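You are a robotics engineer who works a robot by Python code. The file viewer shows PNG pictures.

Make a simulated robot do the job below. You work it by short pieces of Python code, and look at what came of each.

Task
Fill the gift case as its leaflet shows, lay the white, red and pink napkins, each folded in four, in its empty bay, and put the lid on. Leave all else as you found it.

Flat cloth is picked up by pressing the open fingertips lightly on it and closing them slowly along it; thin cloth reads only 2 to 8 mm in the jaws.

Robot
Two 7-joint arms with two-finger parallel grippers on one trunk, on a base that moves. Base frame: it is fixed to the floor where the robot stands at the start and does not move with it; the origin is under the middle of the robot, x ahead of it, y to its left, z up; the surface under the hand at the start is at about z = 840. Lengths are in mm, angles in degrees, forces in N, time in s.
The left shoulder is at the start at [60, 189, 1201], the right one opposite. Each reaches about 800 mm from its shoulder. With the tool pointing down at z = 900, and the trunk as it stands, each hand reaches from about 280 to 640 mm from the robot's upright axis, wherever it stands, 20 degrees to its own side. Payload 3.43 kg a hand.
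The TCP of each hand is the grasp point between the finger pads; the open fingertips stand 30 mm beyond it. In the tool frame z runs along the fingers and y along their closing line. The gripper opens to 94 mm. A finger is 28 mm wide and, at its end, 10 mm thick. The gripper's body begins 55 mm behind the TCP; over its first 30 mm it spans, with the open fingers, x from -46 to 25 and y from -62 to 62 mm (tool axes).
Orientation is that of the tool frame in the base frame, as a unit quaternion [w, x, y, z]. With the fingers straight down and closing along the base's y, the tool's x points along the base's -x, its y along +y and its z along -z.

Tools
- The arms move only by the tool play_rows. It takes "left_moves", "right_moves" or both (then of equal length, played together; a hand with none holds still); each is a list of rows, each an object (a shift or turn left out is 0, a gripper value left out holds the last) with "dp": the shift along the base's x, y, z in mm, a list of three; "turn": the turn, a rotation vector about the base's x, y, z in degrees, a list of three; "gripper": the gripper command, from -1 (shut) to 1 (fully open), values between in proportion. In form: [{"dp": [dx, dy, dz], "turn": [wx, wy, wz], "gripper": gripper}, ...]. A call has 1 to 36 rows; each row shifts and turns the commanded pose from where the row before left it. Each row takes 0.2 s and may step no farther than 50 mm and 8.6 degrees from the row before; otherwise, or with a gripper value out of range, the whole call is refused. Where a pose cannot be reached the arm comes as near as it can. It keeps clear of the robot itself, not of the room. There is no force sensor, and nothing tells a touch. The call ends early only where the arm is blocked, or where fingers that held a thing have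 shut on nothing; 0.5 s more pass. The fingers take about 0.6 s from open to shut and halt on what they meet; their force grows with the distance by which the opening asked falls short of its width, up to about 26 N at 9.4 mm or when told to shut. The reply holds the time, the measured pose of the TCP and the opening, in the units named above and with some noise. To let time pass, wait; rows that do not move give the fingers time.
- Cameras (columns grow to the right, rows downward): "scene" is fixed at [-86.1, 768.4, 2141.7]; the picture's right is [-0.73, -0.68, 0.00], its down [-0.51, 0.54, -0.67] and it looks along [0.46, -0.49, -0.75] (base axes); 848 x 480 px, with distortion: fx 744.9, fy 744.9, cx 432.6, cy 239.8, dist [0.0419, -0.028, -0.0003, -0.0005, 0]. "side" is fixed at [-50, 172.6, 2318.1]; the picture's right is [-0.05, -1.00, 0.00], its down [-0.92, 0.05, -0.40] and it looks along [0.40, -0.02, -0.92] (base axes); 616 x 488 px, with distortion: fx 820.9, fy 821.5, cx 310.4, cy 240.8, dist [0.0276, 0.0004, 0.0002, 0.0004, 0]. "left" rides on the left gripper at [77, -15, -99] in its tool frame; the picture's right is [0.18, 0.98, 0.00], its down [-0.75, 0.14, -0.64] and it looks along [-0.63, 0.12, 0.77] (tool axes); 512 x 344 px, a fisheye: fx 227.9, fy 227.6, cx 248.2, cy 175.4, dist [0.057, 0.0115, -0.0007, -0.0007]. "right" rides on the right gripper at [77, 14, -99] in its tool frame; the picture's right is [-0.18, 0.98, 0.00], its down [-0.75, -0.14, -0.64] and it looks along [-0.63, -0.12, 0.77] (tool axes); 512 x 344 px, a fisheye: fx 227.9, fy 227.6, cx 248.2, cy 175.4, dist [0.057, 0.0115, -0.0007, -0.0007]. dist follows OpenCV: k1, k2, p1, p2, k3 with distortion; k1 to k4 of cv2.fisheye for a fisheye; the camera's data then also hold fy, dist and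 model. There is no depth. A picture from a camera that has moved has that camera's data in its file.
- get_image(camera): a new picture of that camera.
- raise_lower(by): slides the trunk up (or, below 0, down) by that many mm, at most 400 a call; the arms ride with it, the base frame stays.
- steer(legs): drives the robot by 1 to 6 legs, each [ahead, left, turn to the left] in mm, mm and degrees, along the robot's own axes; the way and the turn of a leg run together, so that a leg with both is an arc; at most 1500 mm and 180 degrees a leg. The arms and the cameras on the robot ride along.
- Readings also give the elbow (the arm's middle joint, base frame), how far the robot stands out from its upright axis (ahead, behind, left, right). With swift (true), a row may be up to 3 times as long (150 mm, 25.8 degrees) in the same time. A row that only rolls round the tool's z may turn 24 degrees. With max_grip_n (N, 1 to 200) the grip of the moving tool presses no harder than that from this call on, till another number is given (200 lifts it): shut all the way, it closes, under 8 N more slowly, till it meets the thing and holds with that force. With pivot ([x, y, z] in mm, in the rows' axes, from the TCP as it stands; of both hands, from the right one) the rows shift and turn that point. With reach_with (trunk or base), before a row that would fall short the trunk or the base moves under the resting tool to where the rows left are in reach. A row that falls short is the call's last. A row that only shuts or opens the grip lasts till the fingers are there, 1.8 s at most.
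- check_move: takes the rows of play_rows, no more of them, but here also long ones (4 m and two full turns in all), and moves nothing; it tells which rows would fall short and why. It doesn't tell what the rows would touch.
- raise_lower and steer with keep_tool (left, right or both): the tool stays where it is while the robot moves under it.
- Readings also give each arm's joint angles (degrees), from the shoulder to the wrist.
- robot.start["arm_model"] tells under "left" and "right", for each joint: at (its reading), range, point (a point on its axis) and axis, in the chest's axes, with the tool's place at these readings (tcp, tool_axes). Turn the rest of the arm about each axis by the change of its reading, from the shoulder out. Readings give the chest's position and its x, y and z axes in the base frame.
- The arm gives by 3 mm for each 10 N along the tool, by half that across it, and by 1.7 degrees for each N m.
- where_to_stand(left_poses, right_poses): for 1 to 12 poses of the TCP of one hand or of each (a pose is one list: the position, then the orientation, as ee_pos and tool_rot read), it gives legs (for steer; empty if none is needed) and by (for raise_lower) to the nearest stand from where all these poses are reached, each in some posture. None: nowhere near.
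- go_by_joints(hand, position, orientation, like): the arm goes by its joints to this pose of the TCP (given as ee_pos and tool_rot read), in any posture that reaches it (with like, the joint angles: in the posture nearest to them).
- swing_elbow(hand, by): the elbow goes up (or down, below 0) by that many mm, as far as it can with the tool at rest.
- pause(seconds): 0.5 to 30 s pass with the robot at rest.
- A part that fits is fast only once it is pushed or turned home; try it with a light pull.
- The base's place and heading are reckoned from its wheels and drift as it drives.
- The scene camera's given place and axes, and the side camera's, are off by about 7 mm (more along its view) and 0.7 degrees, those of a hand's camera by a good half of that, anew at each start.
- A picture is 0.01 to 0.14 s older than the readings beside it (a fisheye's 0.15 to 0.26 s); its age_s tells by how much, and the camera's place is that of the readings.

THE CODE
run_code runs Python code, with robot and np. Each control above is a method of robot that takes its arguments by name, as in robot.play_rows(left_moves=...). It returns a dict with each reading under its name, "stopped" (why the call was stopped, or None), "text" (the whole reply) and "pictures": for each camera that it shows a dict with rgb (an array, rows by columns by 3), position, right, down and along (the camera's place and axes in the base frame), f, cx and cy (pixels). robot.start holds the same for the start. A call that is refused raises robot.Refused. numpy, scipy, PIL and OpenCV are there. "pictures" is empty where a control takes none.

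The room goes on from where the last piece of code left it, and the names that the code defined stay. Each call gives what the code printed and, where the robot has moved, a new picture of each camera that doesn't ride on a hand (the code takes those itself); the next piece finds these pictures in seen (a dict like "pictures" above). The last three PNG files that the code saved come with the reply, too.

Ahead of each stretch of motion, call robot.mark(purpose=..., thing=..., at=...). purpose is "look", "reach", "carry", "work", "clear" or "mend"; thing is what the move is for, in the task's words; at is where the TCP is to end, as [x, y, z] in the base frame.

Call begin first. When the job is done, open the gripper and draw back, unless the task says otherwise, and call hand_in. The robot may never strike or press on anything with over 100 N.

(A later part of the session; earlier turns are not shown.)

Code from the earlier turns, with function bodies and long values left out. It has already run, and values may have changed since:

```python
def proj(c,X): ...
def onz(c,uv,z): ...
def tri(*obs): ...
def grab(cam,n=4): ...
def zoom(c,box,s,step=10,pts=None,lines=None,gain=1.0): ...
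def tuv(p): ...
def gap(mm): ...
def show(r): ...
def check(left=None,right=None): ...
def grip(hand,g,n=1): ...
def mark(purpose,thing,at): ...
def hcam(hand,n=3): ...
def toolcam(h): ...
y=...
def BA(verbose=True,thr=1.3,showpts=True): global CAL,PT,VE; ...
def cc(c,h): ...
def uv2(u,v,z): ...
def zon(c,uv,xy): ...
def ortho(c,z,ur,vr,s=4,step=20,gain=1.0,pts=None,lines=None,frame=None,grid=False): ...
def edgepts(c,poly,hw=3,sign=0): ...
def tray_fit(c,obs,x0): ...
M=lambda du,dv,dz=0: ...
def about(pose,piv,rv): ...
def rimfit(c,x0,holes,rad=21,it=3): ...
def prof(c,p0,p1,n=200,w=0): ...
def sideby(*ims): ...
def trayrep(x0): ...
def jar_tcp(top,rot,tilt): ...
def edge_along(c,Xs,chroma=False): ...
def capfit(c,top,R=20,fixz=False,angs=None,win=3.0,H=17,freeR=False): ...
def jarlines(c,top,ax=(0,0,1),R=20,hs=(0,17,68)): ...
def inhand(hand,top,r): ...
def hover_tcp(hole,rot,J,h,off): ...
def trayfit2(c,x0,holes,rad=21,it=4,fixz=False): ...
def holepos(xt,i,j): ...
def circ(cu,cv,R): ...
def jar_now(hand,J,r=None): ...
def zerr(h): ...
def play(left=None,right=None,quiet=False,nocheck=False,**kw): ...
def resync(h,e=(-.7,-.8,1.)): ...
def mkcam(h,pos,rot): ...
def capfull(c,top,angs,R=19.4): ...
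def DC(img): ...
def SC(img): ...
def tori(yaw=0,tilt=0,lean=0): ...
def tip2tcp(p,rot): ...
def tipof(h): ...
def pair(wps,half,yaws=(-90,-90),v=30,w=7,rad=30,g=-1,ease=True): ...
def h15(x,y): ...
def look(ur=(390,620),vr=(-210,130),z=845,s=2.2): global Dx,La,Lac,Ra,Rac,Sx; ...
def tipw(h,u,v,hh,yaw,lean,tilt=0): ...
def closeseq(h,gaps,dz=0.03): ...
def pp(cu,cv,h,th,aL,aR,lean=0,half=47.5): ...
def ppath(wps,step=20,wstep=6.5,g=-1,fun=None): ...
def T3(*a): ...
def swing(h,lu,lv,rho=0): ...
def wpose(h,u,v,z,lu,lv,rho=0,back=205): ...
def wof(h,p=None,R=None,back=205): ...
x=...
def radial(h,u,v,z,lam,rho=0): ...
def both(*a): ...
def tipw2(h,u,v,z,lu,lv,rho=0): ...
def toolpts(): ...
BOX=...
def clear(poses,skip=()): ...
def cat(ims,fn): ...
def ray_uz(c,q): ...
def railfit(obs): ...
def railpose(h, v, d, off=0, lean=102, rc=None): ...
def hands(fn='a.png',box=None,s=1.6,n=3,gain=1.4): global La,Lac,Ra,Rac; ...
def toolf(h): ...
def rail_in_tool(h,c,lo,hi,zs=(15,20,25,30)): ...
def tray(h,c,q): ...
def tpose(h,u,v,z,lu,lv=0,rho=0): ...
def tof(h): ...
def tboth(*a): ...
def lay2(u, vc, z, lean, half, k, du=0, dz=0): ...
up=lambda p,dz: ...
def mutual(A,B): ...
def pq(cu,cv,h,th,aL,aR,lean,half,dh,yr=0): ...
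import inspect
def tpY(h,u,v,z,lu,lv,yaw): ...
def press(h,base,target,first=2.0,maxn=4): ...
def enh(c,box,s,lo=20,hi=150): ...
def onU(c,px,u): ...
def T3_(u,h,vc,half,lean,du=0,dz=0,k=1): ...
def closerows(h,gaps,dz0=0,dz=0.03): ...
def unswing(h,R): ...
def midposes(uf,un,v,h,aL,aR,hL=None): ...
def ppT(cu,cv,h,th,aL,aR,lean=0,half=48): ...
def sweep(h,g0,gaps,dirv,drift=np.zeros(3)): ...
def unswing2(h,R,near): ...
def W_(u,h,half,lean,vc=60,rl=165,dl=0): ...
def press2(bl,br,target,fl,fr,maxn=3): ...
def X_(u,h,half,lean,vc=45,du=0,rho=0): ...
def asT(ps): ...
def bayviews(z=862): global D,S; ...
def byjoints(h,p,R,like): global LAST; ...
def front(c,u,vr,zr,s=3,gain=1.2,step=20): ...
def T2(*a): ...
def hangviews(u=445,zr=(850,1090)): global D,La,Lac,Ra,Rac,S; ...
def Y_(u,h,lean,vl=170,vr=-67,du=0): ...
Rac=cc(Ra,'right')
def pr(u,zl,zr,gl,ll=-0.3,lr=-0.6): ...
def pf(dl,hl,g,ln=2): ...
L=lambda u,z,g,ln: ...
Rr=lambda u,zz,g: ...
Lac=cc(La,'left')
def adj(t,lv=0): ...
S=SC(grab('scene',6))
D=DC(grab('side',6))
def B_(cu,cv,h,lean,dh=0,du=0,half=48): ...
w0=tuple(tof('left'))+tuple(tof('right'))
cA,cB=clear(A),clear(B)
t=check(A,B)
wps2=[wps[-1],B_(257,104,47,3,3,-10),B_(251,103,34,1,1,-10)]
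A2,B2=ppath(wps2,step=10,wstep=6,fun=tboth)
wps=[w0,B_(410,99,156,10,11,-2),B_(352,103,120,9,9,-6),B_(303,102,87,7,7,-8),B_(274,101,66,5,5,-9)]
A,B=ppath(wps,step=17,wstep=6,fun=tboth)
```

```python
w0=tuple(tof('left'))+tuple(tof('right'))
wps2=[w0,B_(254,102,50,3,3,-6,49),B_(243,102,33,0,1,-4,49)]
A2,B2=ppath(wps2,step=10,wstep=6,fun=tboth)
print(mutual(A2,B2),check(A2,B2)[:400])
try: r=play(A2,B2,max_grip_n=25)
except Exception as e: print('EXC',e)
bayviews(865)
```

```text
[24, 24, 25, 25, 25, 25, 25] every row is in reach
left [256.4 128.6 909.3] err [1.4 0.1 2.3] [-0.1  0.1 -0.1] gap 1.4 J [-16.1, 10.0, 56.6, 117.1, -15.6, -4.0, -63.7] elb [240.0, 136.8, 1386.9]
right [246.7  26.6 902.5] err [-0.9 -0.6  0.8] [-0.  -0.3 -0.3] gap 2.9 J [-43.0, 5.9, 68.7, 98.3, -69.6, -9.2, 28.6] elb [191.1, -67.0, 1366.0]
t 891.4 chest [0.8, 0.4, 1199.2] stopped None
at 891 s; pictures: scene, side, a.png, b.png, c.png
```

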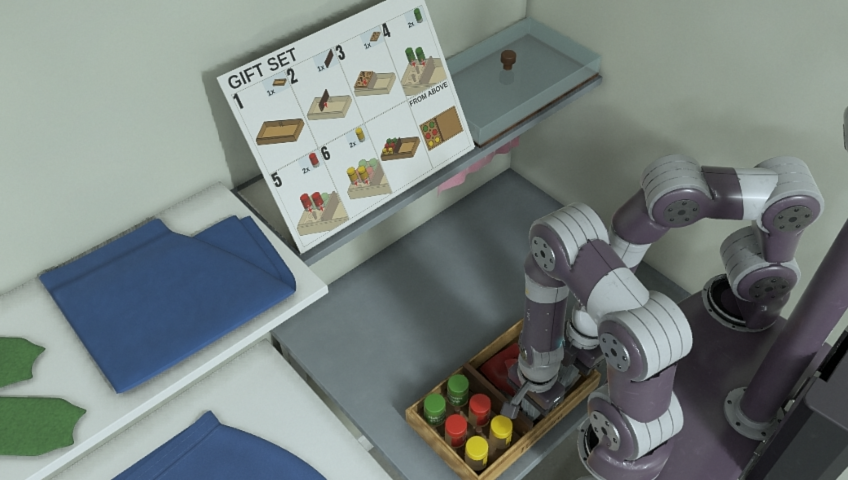

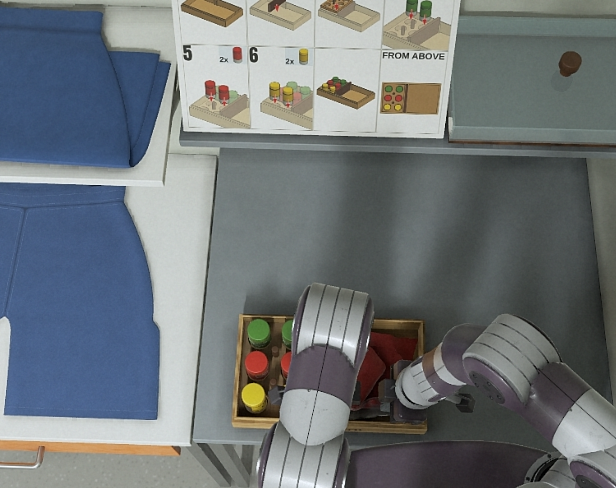

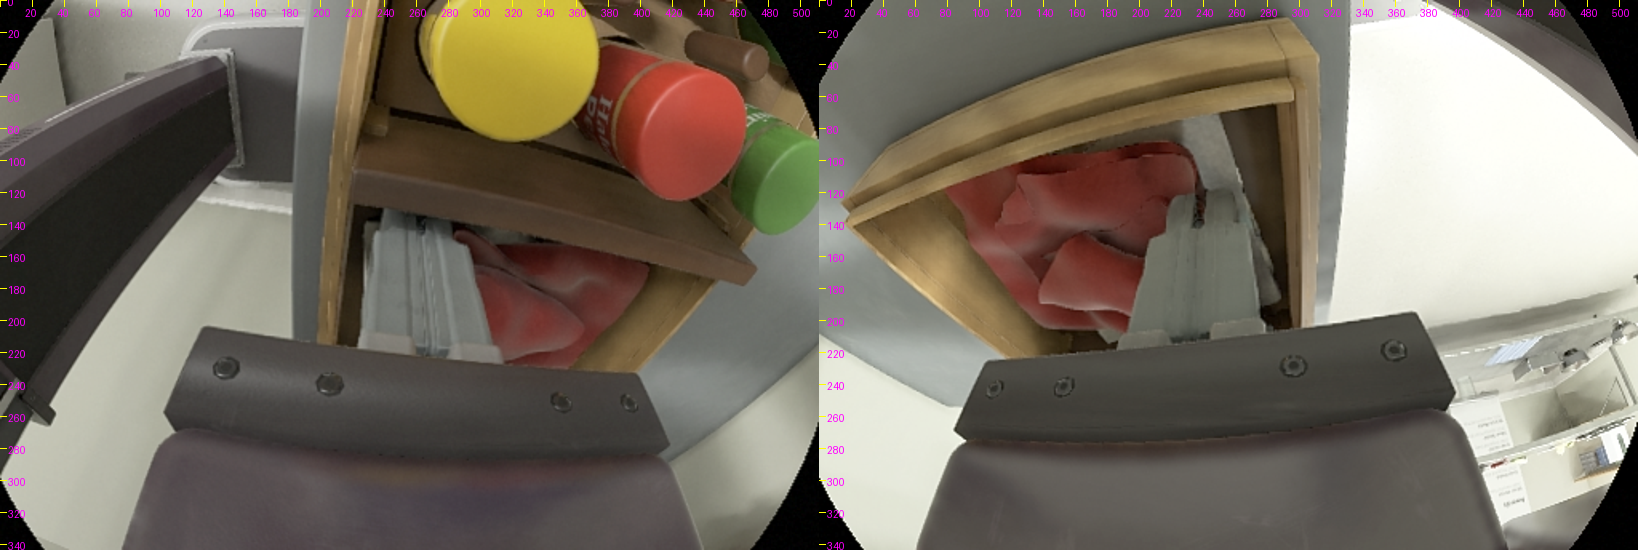

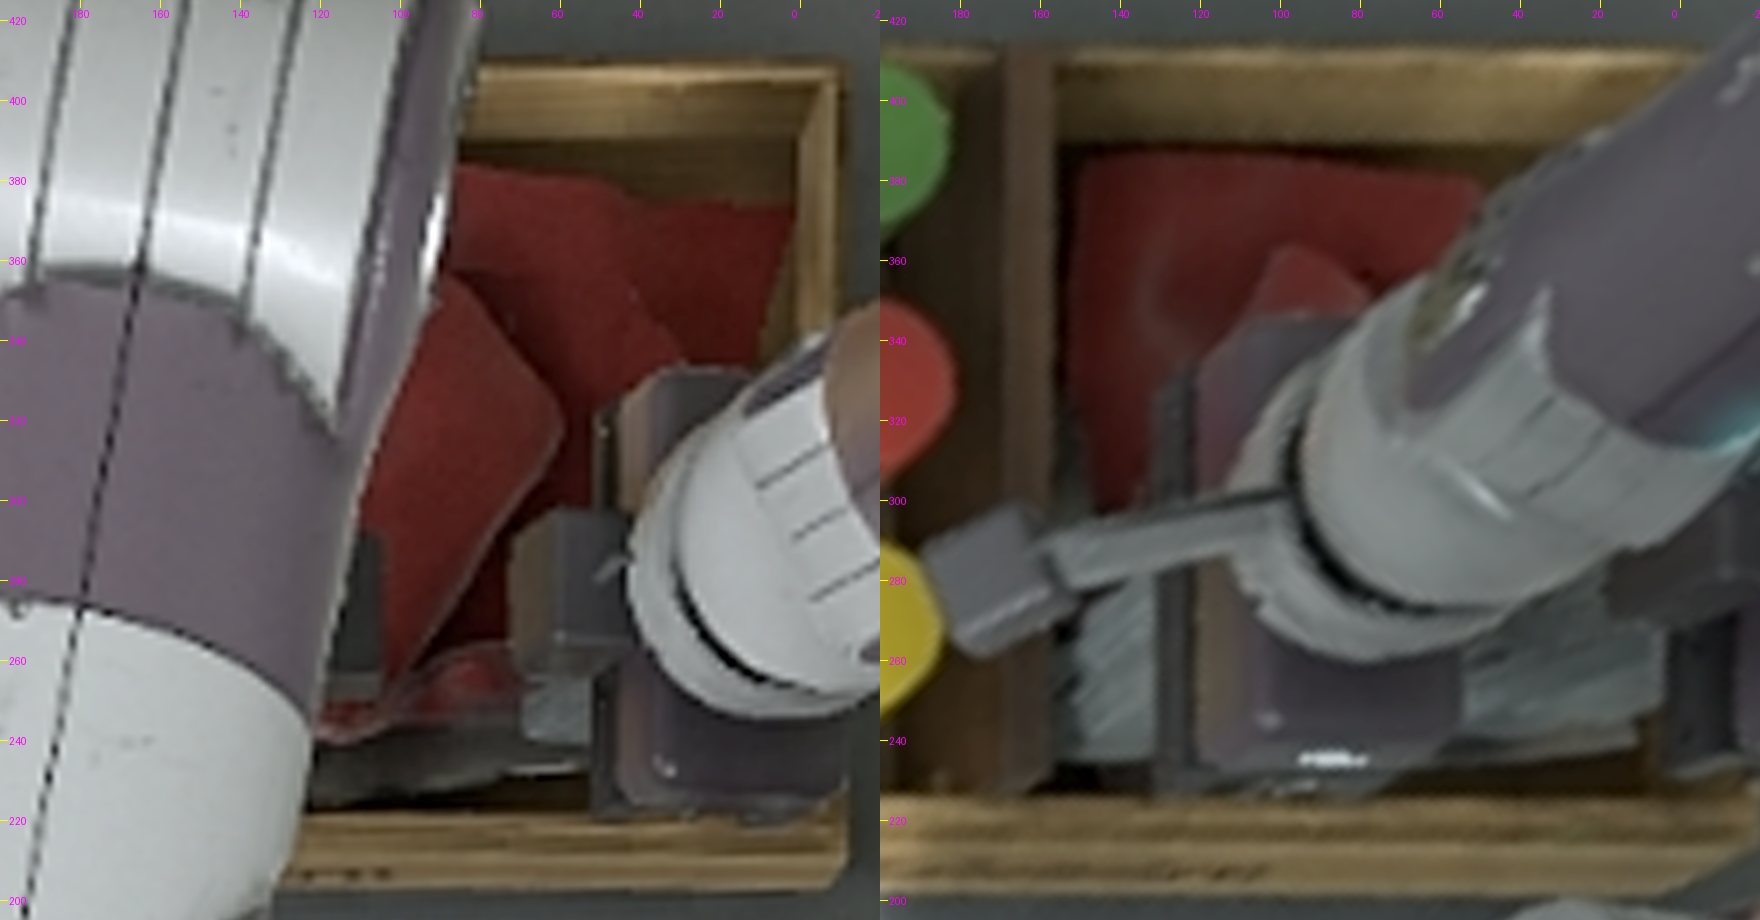

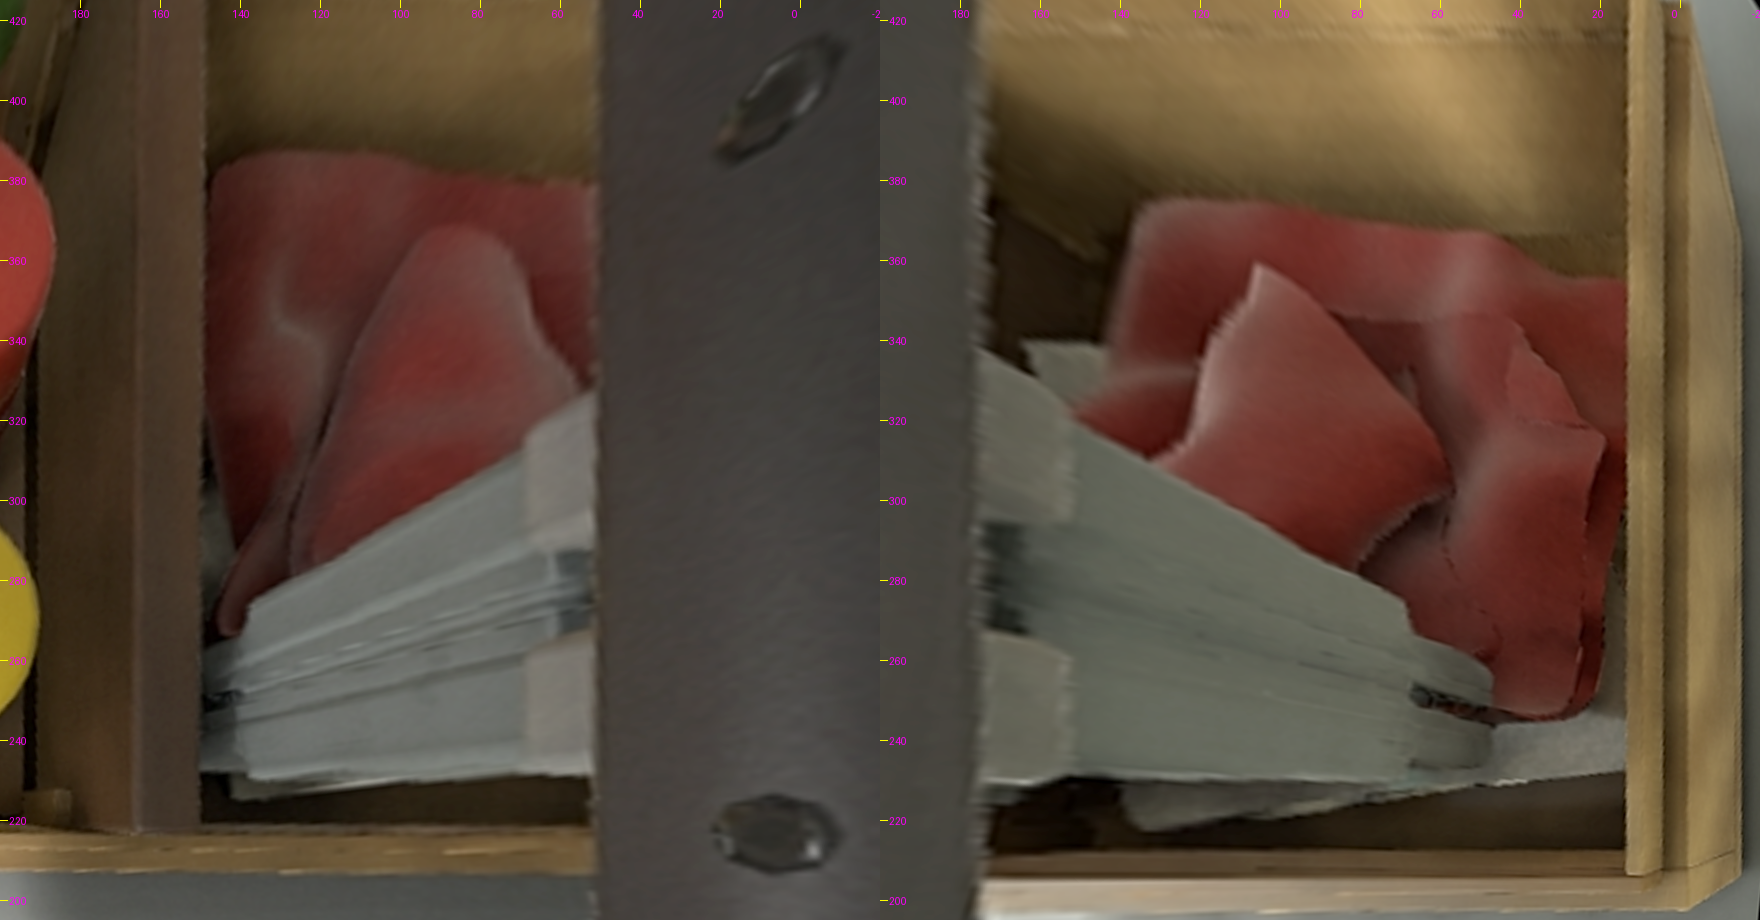

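```python
bayviews(866)
print(tof('left'),tof('right'))
```

```text
[242. 151. 877.  -0.  -1.  -0.] [244.   57.  872.5   0.   13.5  -0. ]
at 891 s; pictures: a.png, b.png, c.png
```

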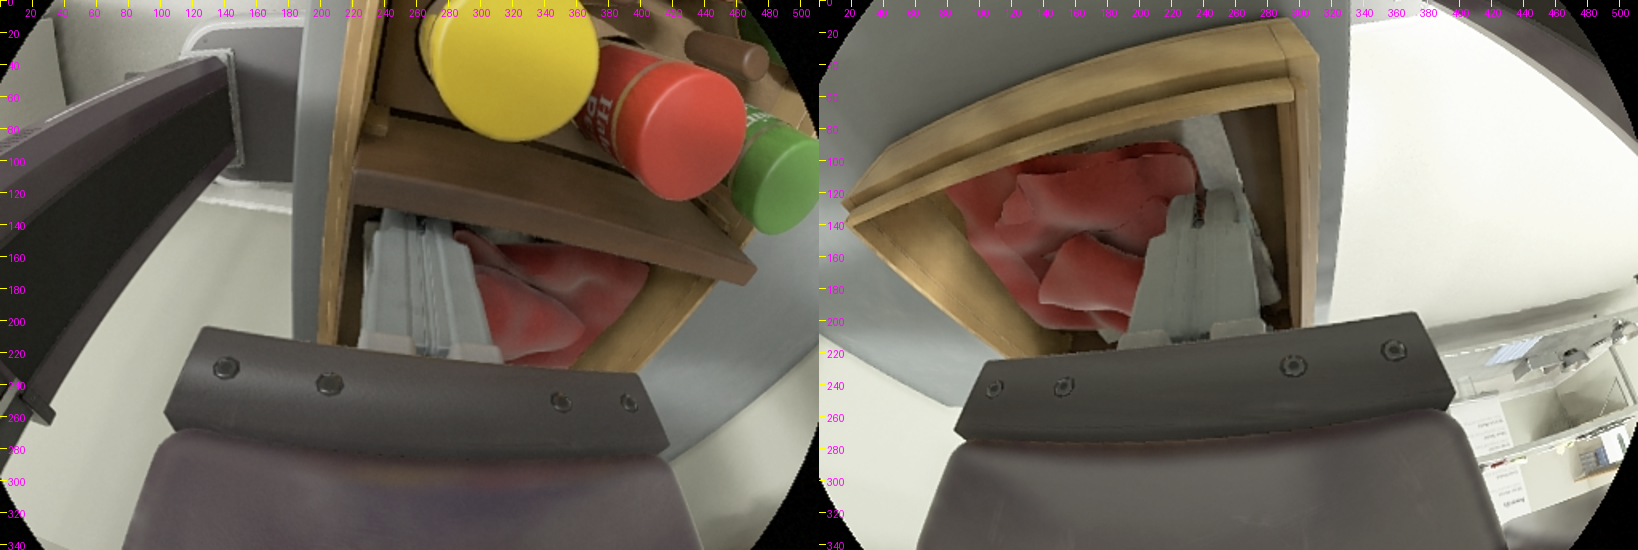

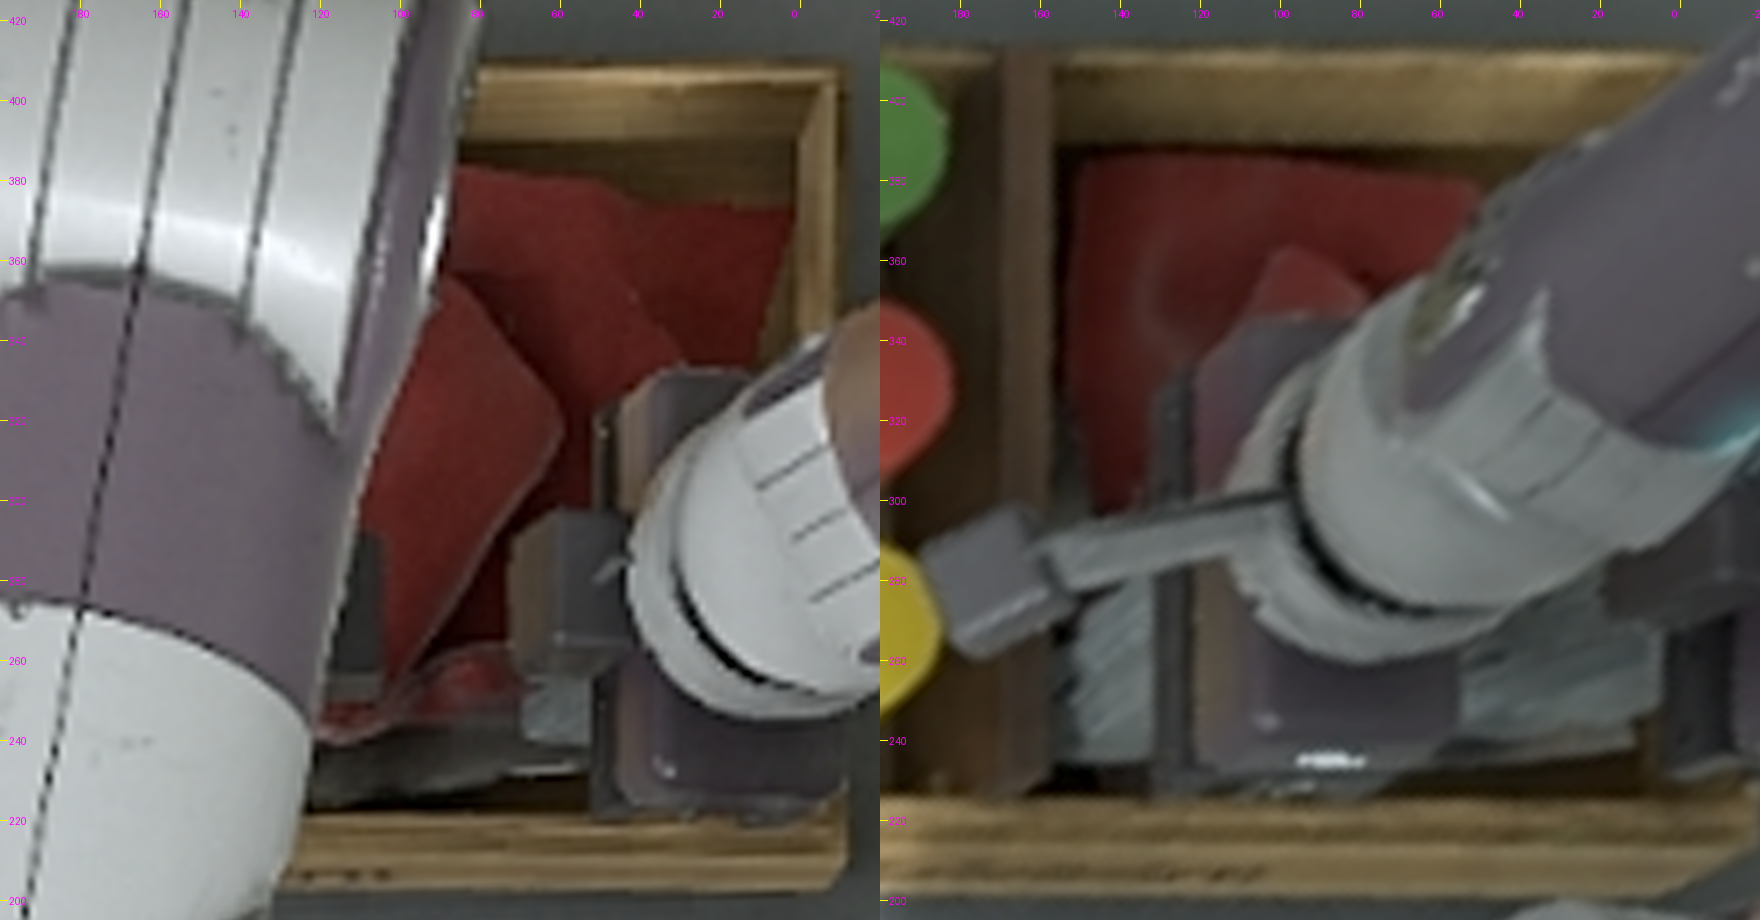

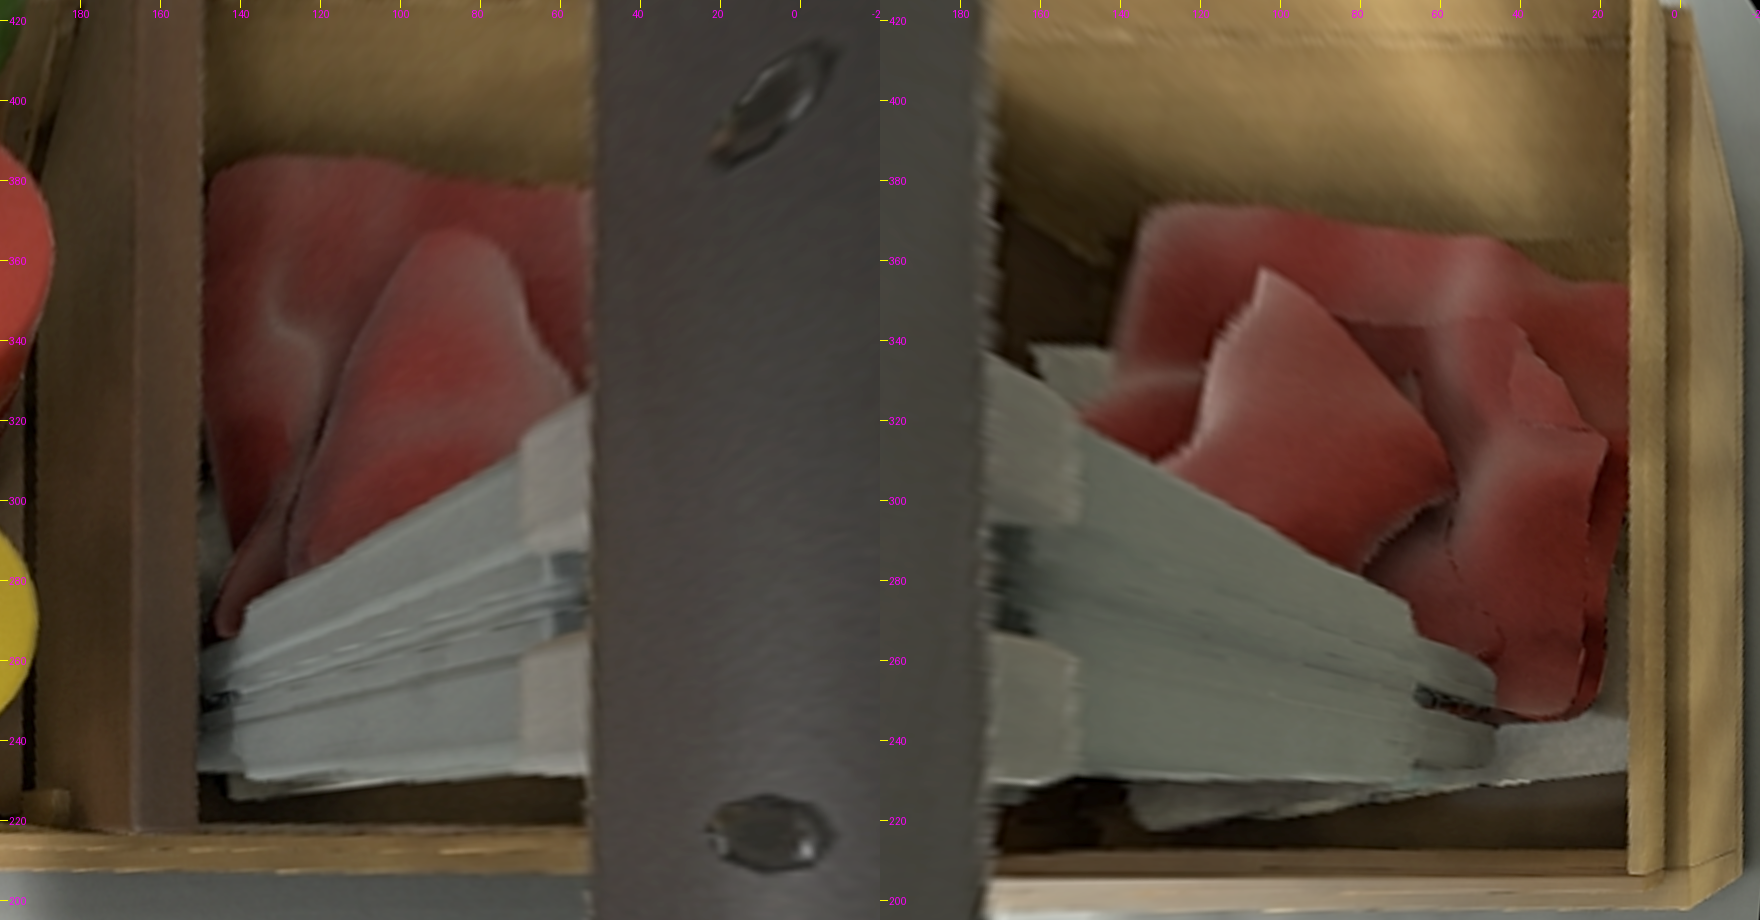

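```python
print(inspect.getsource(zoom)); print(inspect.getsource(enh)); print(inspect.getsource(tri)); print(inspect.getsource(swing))
La=grab('left',8); Ra=grab('right',8); Lac=cc(La,'left'); Rac=cc(Ra,'right')
zoom(Rac,(70,70,270,220),7,step=10,gain=1.5).save('a.png')
zoom(Lac,(260,120,420,240),8,step=10,gain=1.5).save('b.png')
print(proj(D,np.array([uv2(318,60,866),uv2(358,92,866)])))
x,y=proj(D,np.array([uv2(318,60,866)]))[0]
zoom(D,(int(x)-50,int(y)-50,int(x)+50,int(y)+50),10,step=5,gain=1.5).save('c.png')
```

```text
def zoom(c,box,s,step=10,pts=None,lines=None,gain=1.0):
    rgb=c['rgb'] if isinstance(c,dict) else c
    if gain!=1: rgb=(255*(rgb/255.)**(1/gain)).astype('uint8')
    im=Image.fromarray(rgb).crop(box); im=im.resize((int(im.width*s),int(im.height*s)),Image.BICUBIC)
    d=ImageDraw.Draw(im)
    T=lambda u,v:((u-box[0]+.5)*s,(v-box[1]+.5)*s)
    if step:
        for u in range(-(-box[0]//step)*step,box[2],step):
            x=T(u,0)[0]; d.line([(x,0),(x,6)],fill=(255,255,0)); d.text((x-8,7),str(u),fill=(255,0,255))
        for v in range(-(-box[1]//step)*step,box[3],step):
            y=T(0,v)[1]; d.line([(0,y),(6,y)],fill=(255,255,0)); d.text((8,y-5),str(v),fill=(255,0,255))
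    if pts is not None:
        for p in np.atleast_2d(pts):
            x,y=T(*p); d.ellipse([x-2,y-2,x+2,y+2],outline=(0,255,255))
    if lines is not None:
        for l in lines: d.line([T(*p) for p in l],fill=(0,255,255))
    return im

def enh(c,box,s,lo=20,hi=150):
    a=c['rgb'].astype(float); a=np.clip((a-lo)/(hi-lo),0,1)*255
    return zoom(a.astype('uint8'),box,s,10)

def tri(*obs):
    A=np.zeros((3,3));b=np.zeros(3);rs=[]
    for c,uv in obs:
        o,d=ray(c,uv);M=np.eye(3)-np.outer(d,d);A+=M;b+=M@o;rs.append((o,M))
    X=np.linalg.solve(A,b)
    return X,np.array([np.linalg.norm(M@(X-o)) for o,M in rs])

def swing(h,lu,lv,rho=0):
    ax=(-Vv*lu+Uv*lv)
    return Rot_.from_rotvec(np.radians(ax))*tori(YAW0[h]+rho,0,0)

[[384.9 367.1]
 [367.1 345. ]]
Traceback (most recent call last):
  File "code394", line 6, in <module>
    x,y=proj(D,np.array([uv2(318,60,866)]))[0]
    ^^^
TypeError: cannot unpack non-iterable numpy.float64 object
at 891 s; pictures: a.png, b.png
```

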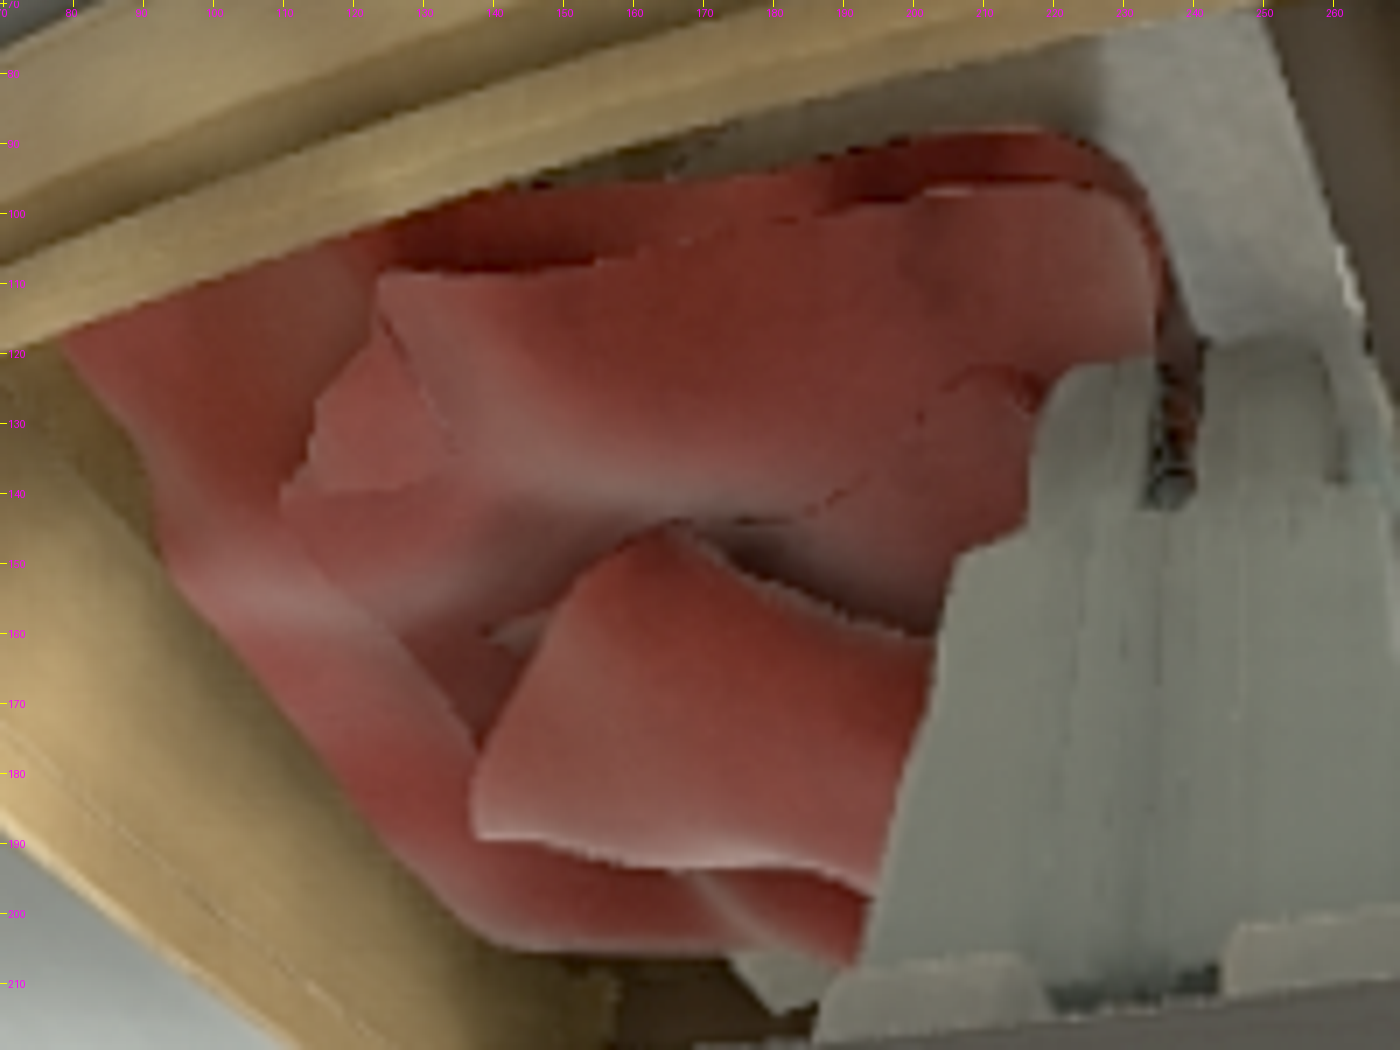

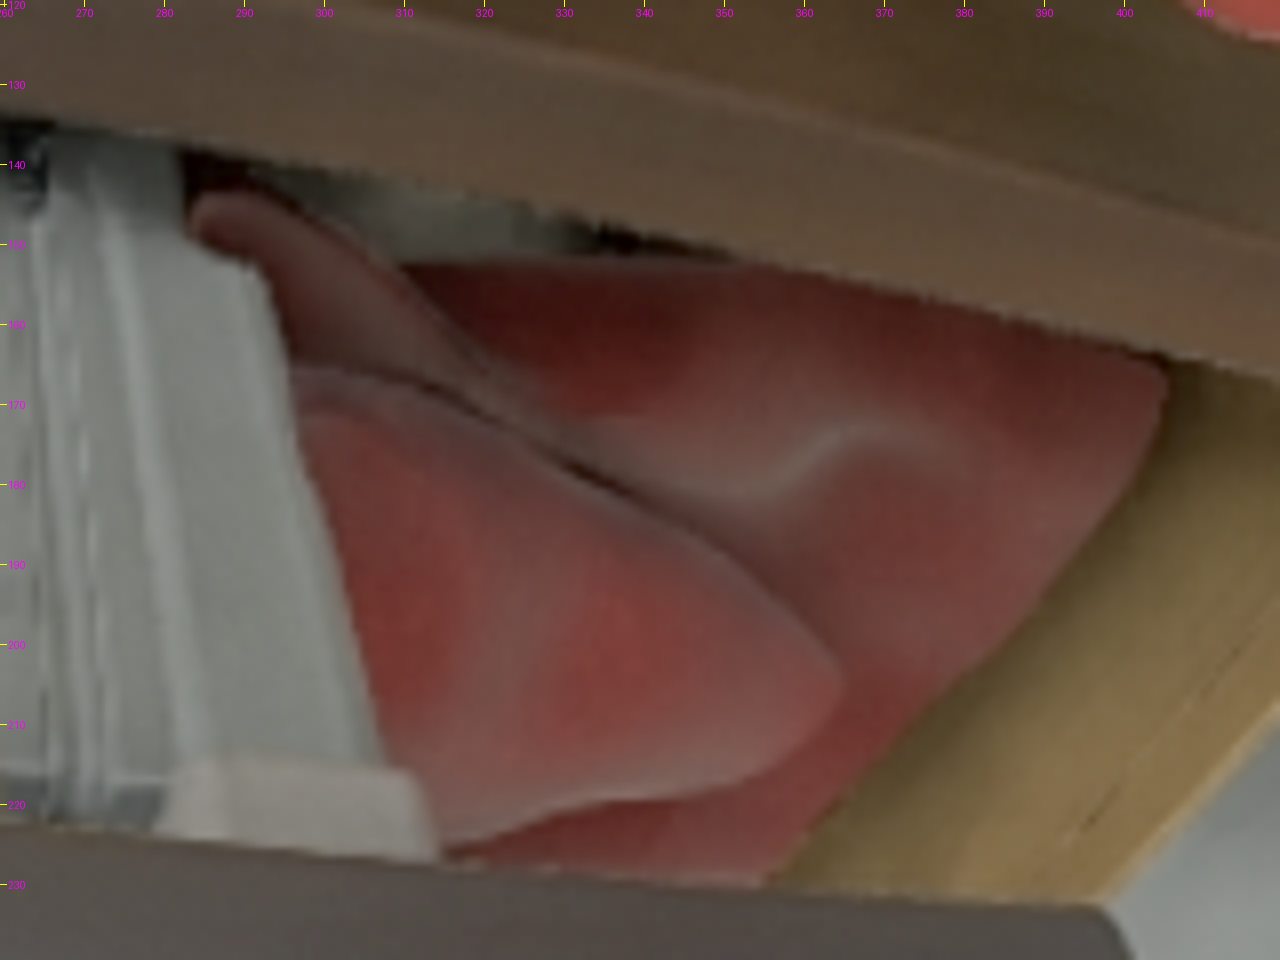

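```python
p=proj(D,uv2(318,60,866)); print(p)
zoom(D,(345,325,420,405),12,step=5,gain=1.5).save('c.png')
for nm,o in dict(corner=((Rac,(166,144)),(D,(384.9,367.1))),tip=((Rac,(137.5,189)),(D,(367.1,345)),(Lac,(364,205))),tip2=((Rac,(137.5,189)),(Lac,(364,205))),botfl=((Rac,(141,204)),(Lac,(405,167)))).items():
    X,r=tri(*o); print(nm,np.round(tuv(X),1),np.round(r,1))
for z in (855,860,865,870,875): print(z,np.round(tuv(onz(Rac,(166,144),z)),1),np.round(tuv(onz(Rac,(123,108),z)),1),np.round(tuv(onz(Rac,(110,141),z)),1),np.round(tuv(onz(Rac,(78,119),z)),1),np.round(tuv(onz(Rac,(141,204),z)),1))
```

```text
[384.9 367.1]
corner [313.9  61.9 857.8] [6.6 6.6]
tip [356.4  96.7 871. ] [3.8 4.4 3.9]
tip2 [356.5 100.2 870.7] [2.6 2.6]
botfl [383.7 143.7 859.8] [2.7 2.7]
855 [308.7  65.3 855. ] [323.4  23.4 855. ] [354.1  48.8 855. ] [366.3  19.8 855. ] [385.5 148.1 855. ]
860 [305.4  60.8 860. ] [319.5  20.6 860. ] [349.  45. 860.] [360.7  17.1 860. ] [379.1 140.3 860. ]
865 [302.1  56.4 865. ] [315.6  17.8 865. ] [343.9  41.2 865. ] [355.1  14.5 865. ] [372.7 132.6 865. ]
870 [298.8  51.9 870. ] [311.7  15.  870. ] [338.8  37.4 870. ] [349.5  11.9 870. ] [366.4 124.8 870. ]
875 [295.5  47.5 875. ] [307.8  12.2 875. ] [333.7  33.6 875. ] [343.9   9.2 875. ] [360.  117.1 875. ]
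at 891 s; pictures: c.png
```

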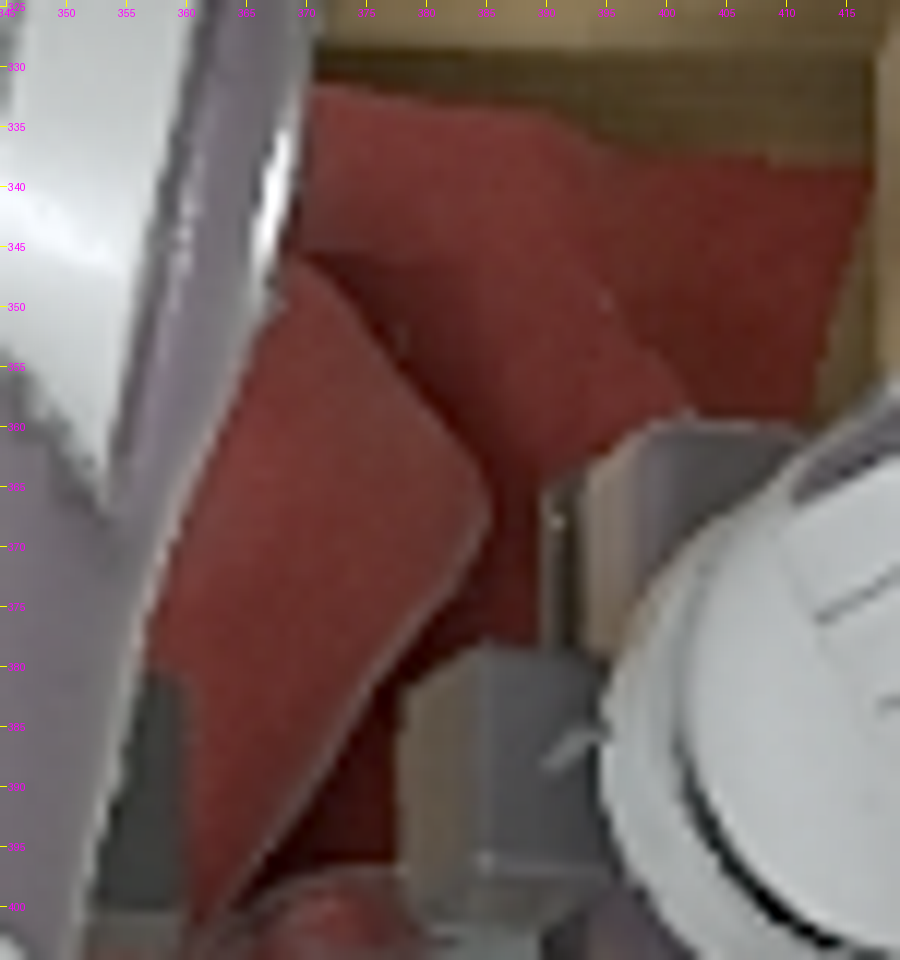

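```python
wps=[B_(243,102,33,0,1,-4,49),B_(262,102,55,3,3,-5,49),B_(300,102,95,6,6,-5,49),B_(333,102,135,8,8,-4,49),B_(345,102,185,9,9,-2,49)]
A,B=ppath(wps,step=22,wstep=6,fun=tboth)
print(len(A),check(A,B),mutual(A,B))
```

```text
11 every row is in reach [25, 25, 25, 25, 25, 25, 25, 25, 25, 25, 25]
at 891 s; pictures: scene, side
```

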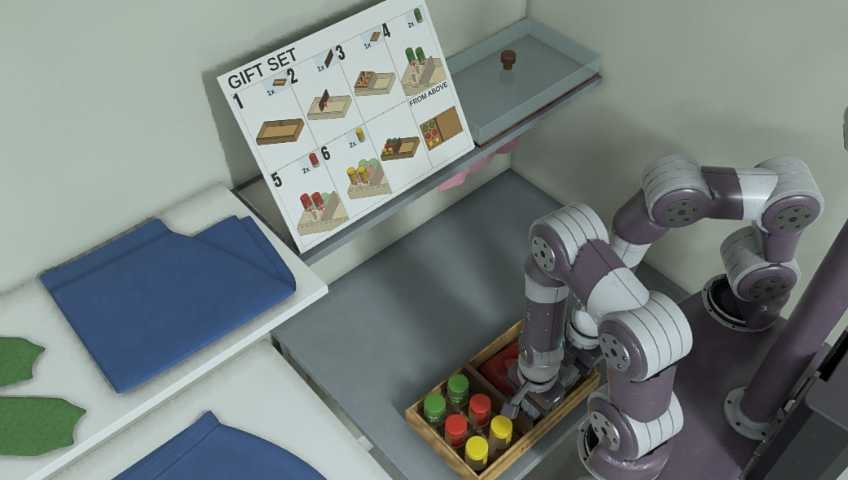

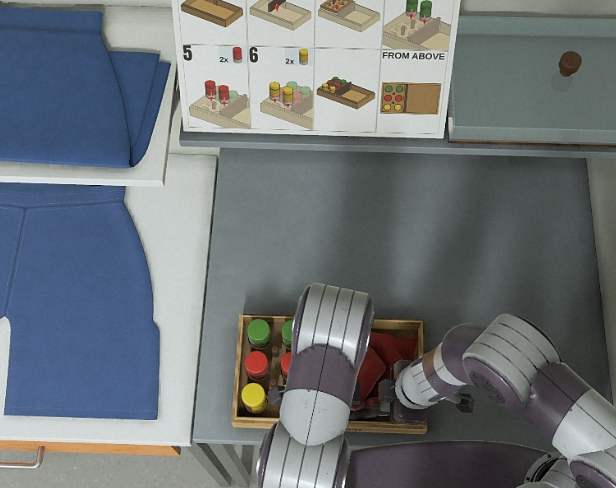

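```python
mark('mend','red napkin',B[-1][0])
r=play(A,B,max_grip_n=25)
print(tof('left'),tof('right'))
S=SC(grab('scene',6)); D=DC(grab('side',6)); hands('a.png')
cat([zoom(S,(400,250,620,450),4,step=20,gain=1.3),zoom(D,(260,270,460,450),4.4,step=20,gain=1.3)],'b.png')
```

```text
left [ 353.5  119.2 1065.4] err [ 0.7 -0.2  2.8] [ 0.1  0.3 -0.1] gap 1.4 J [-13.6, 8.6, 13.5, 130.8, -0.7, 18.4, -81.2] elb [172.0, 162.0, 1493.2]
right [ 342.8   17.1 1049.9] err [-0.8 -1.2  0.6] [-0.3  0.4 -0. ] gap 2.9 J [-33.1, 29.6, -13.1, 140.2, -147.8, -9.6, 96.3] elb [191.0, -102.7, 1483.0]
t 894.0 chest [1.2, 0.5, 1201.9] stopped None
[ 345.   151.  1033.     9.    -1.    -0.1] [ 345.    57.  1020.5    8.8   13.6    1.1]
at 895 s; pictures: scene, side, a.png, b.png
```

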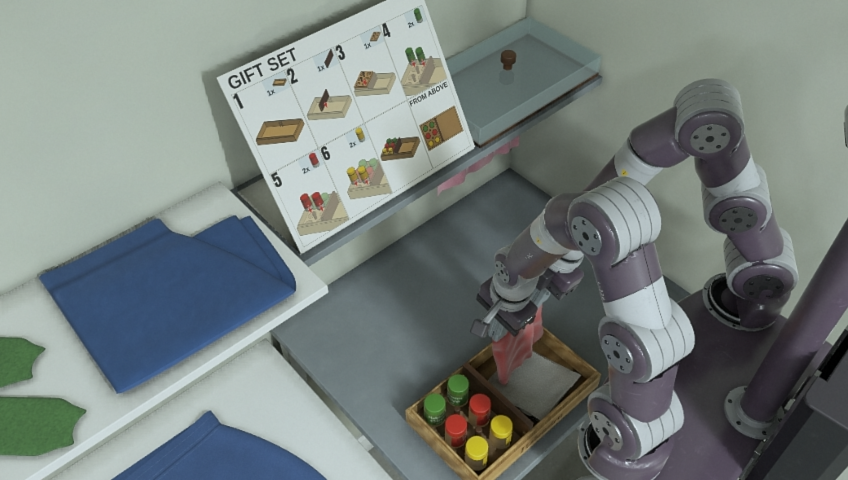

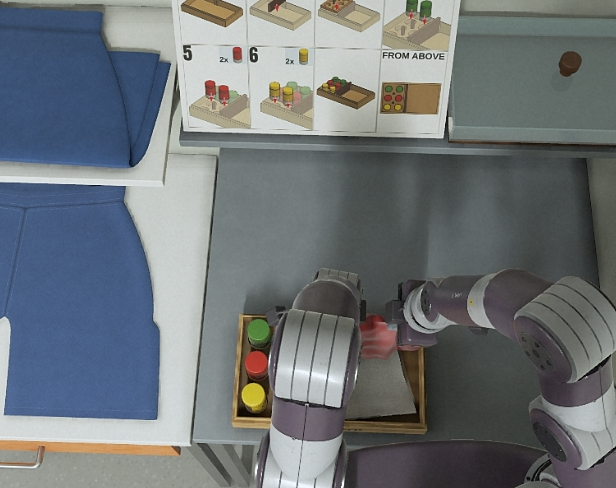

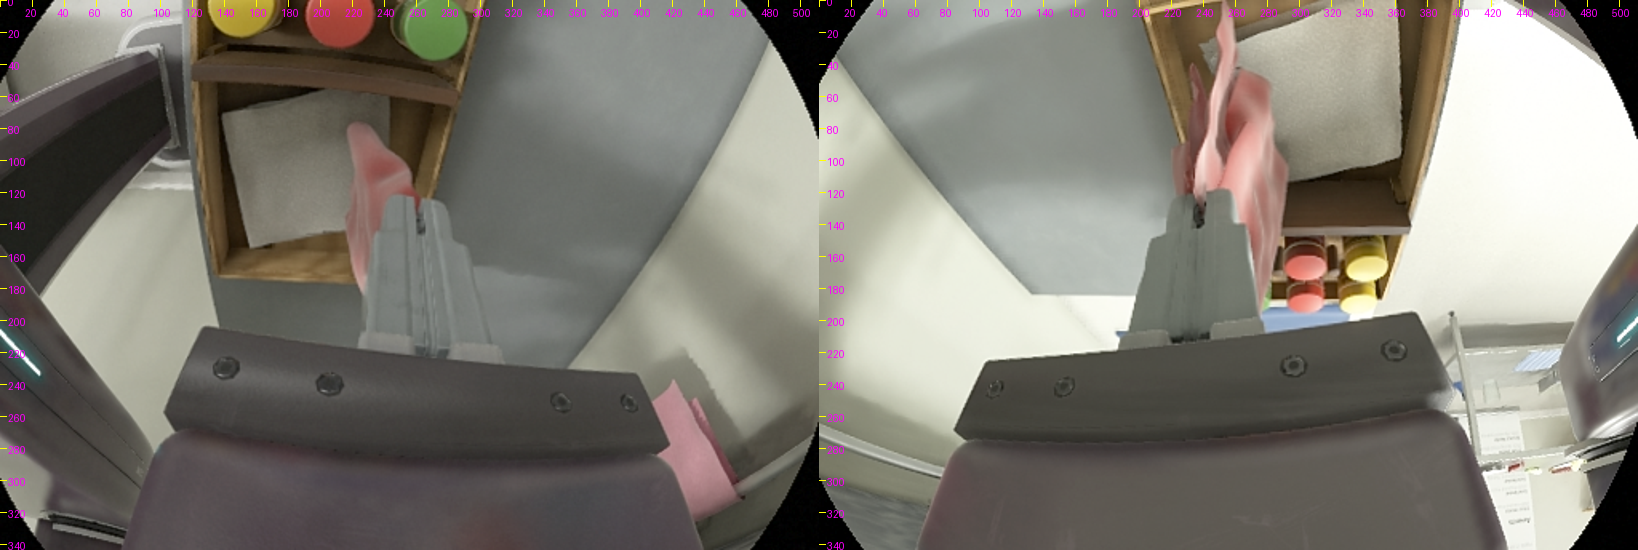

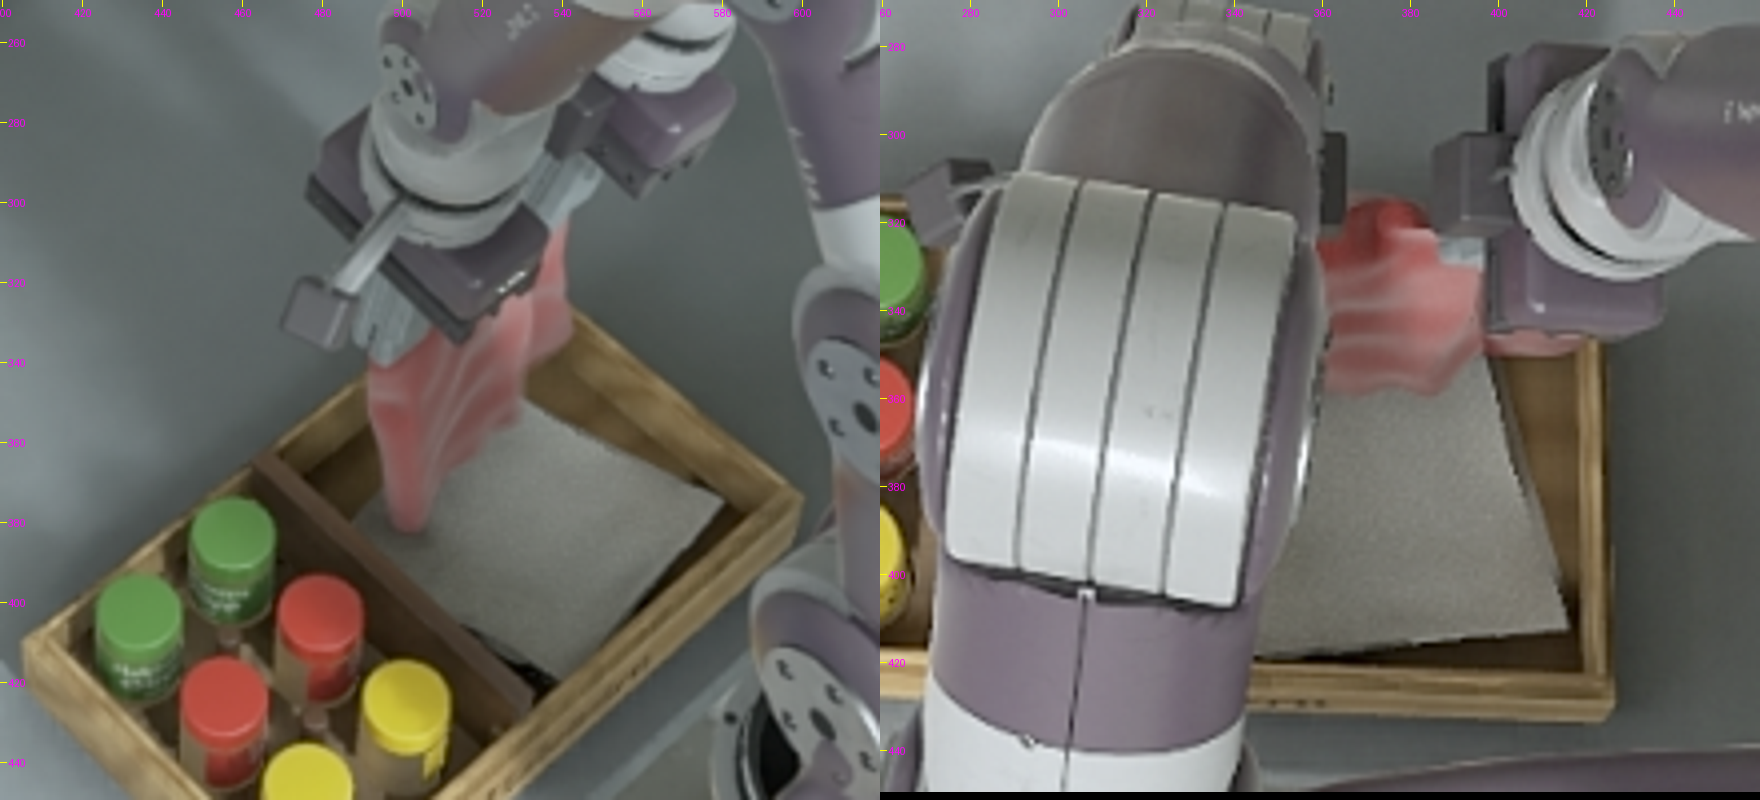

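```python
La=grab('left',6); Ra=grab('right',6); Lac=cc(La,'left'); Rac=cc(Ra,'right')
cat([zoom(Lac,(200,60,300,200),6.5,step=10,gain=1.0),zoom(Rac,(200,0,310,200),4.6,step=10,gain=0.8)],'a.png')
cat([front(S,340,(-30,200),(850,1050)),front(D,340,(-30,200),(850,1050))],'b.png')
zoom(S,(470,290,560,395),9,step=10,gain=1.1).save('c.png')
```

```text
at 895 s; pictures: a.png, b.png, c.png
```

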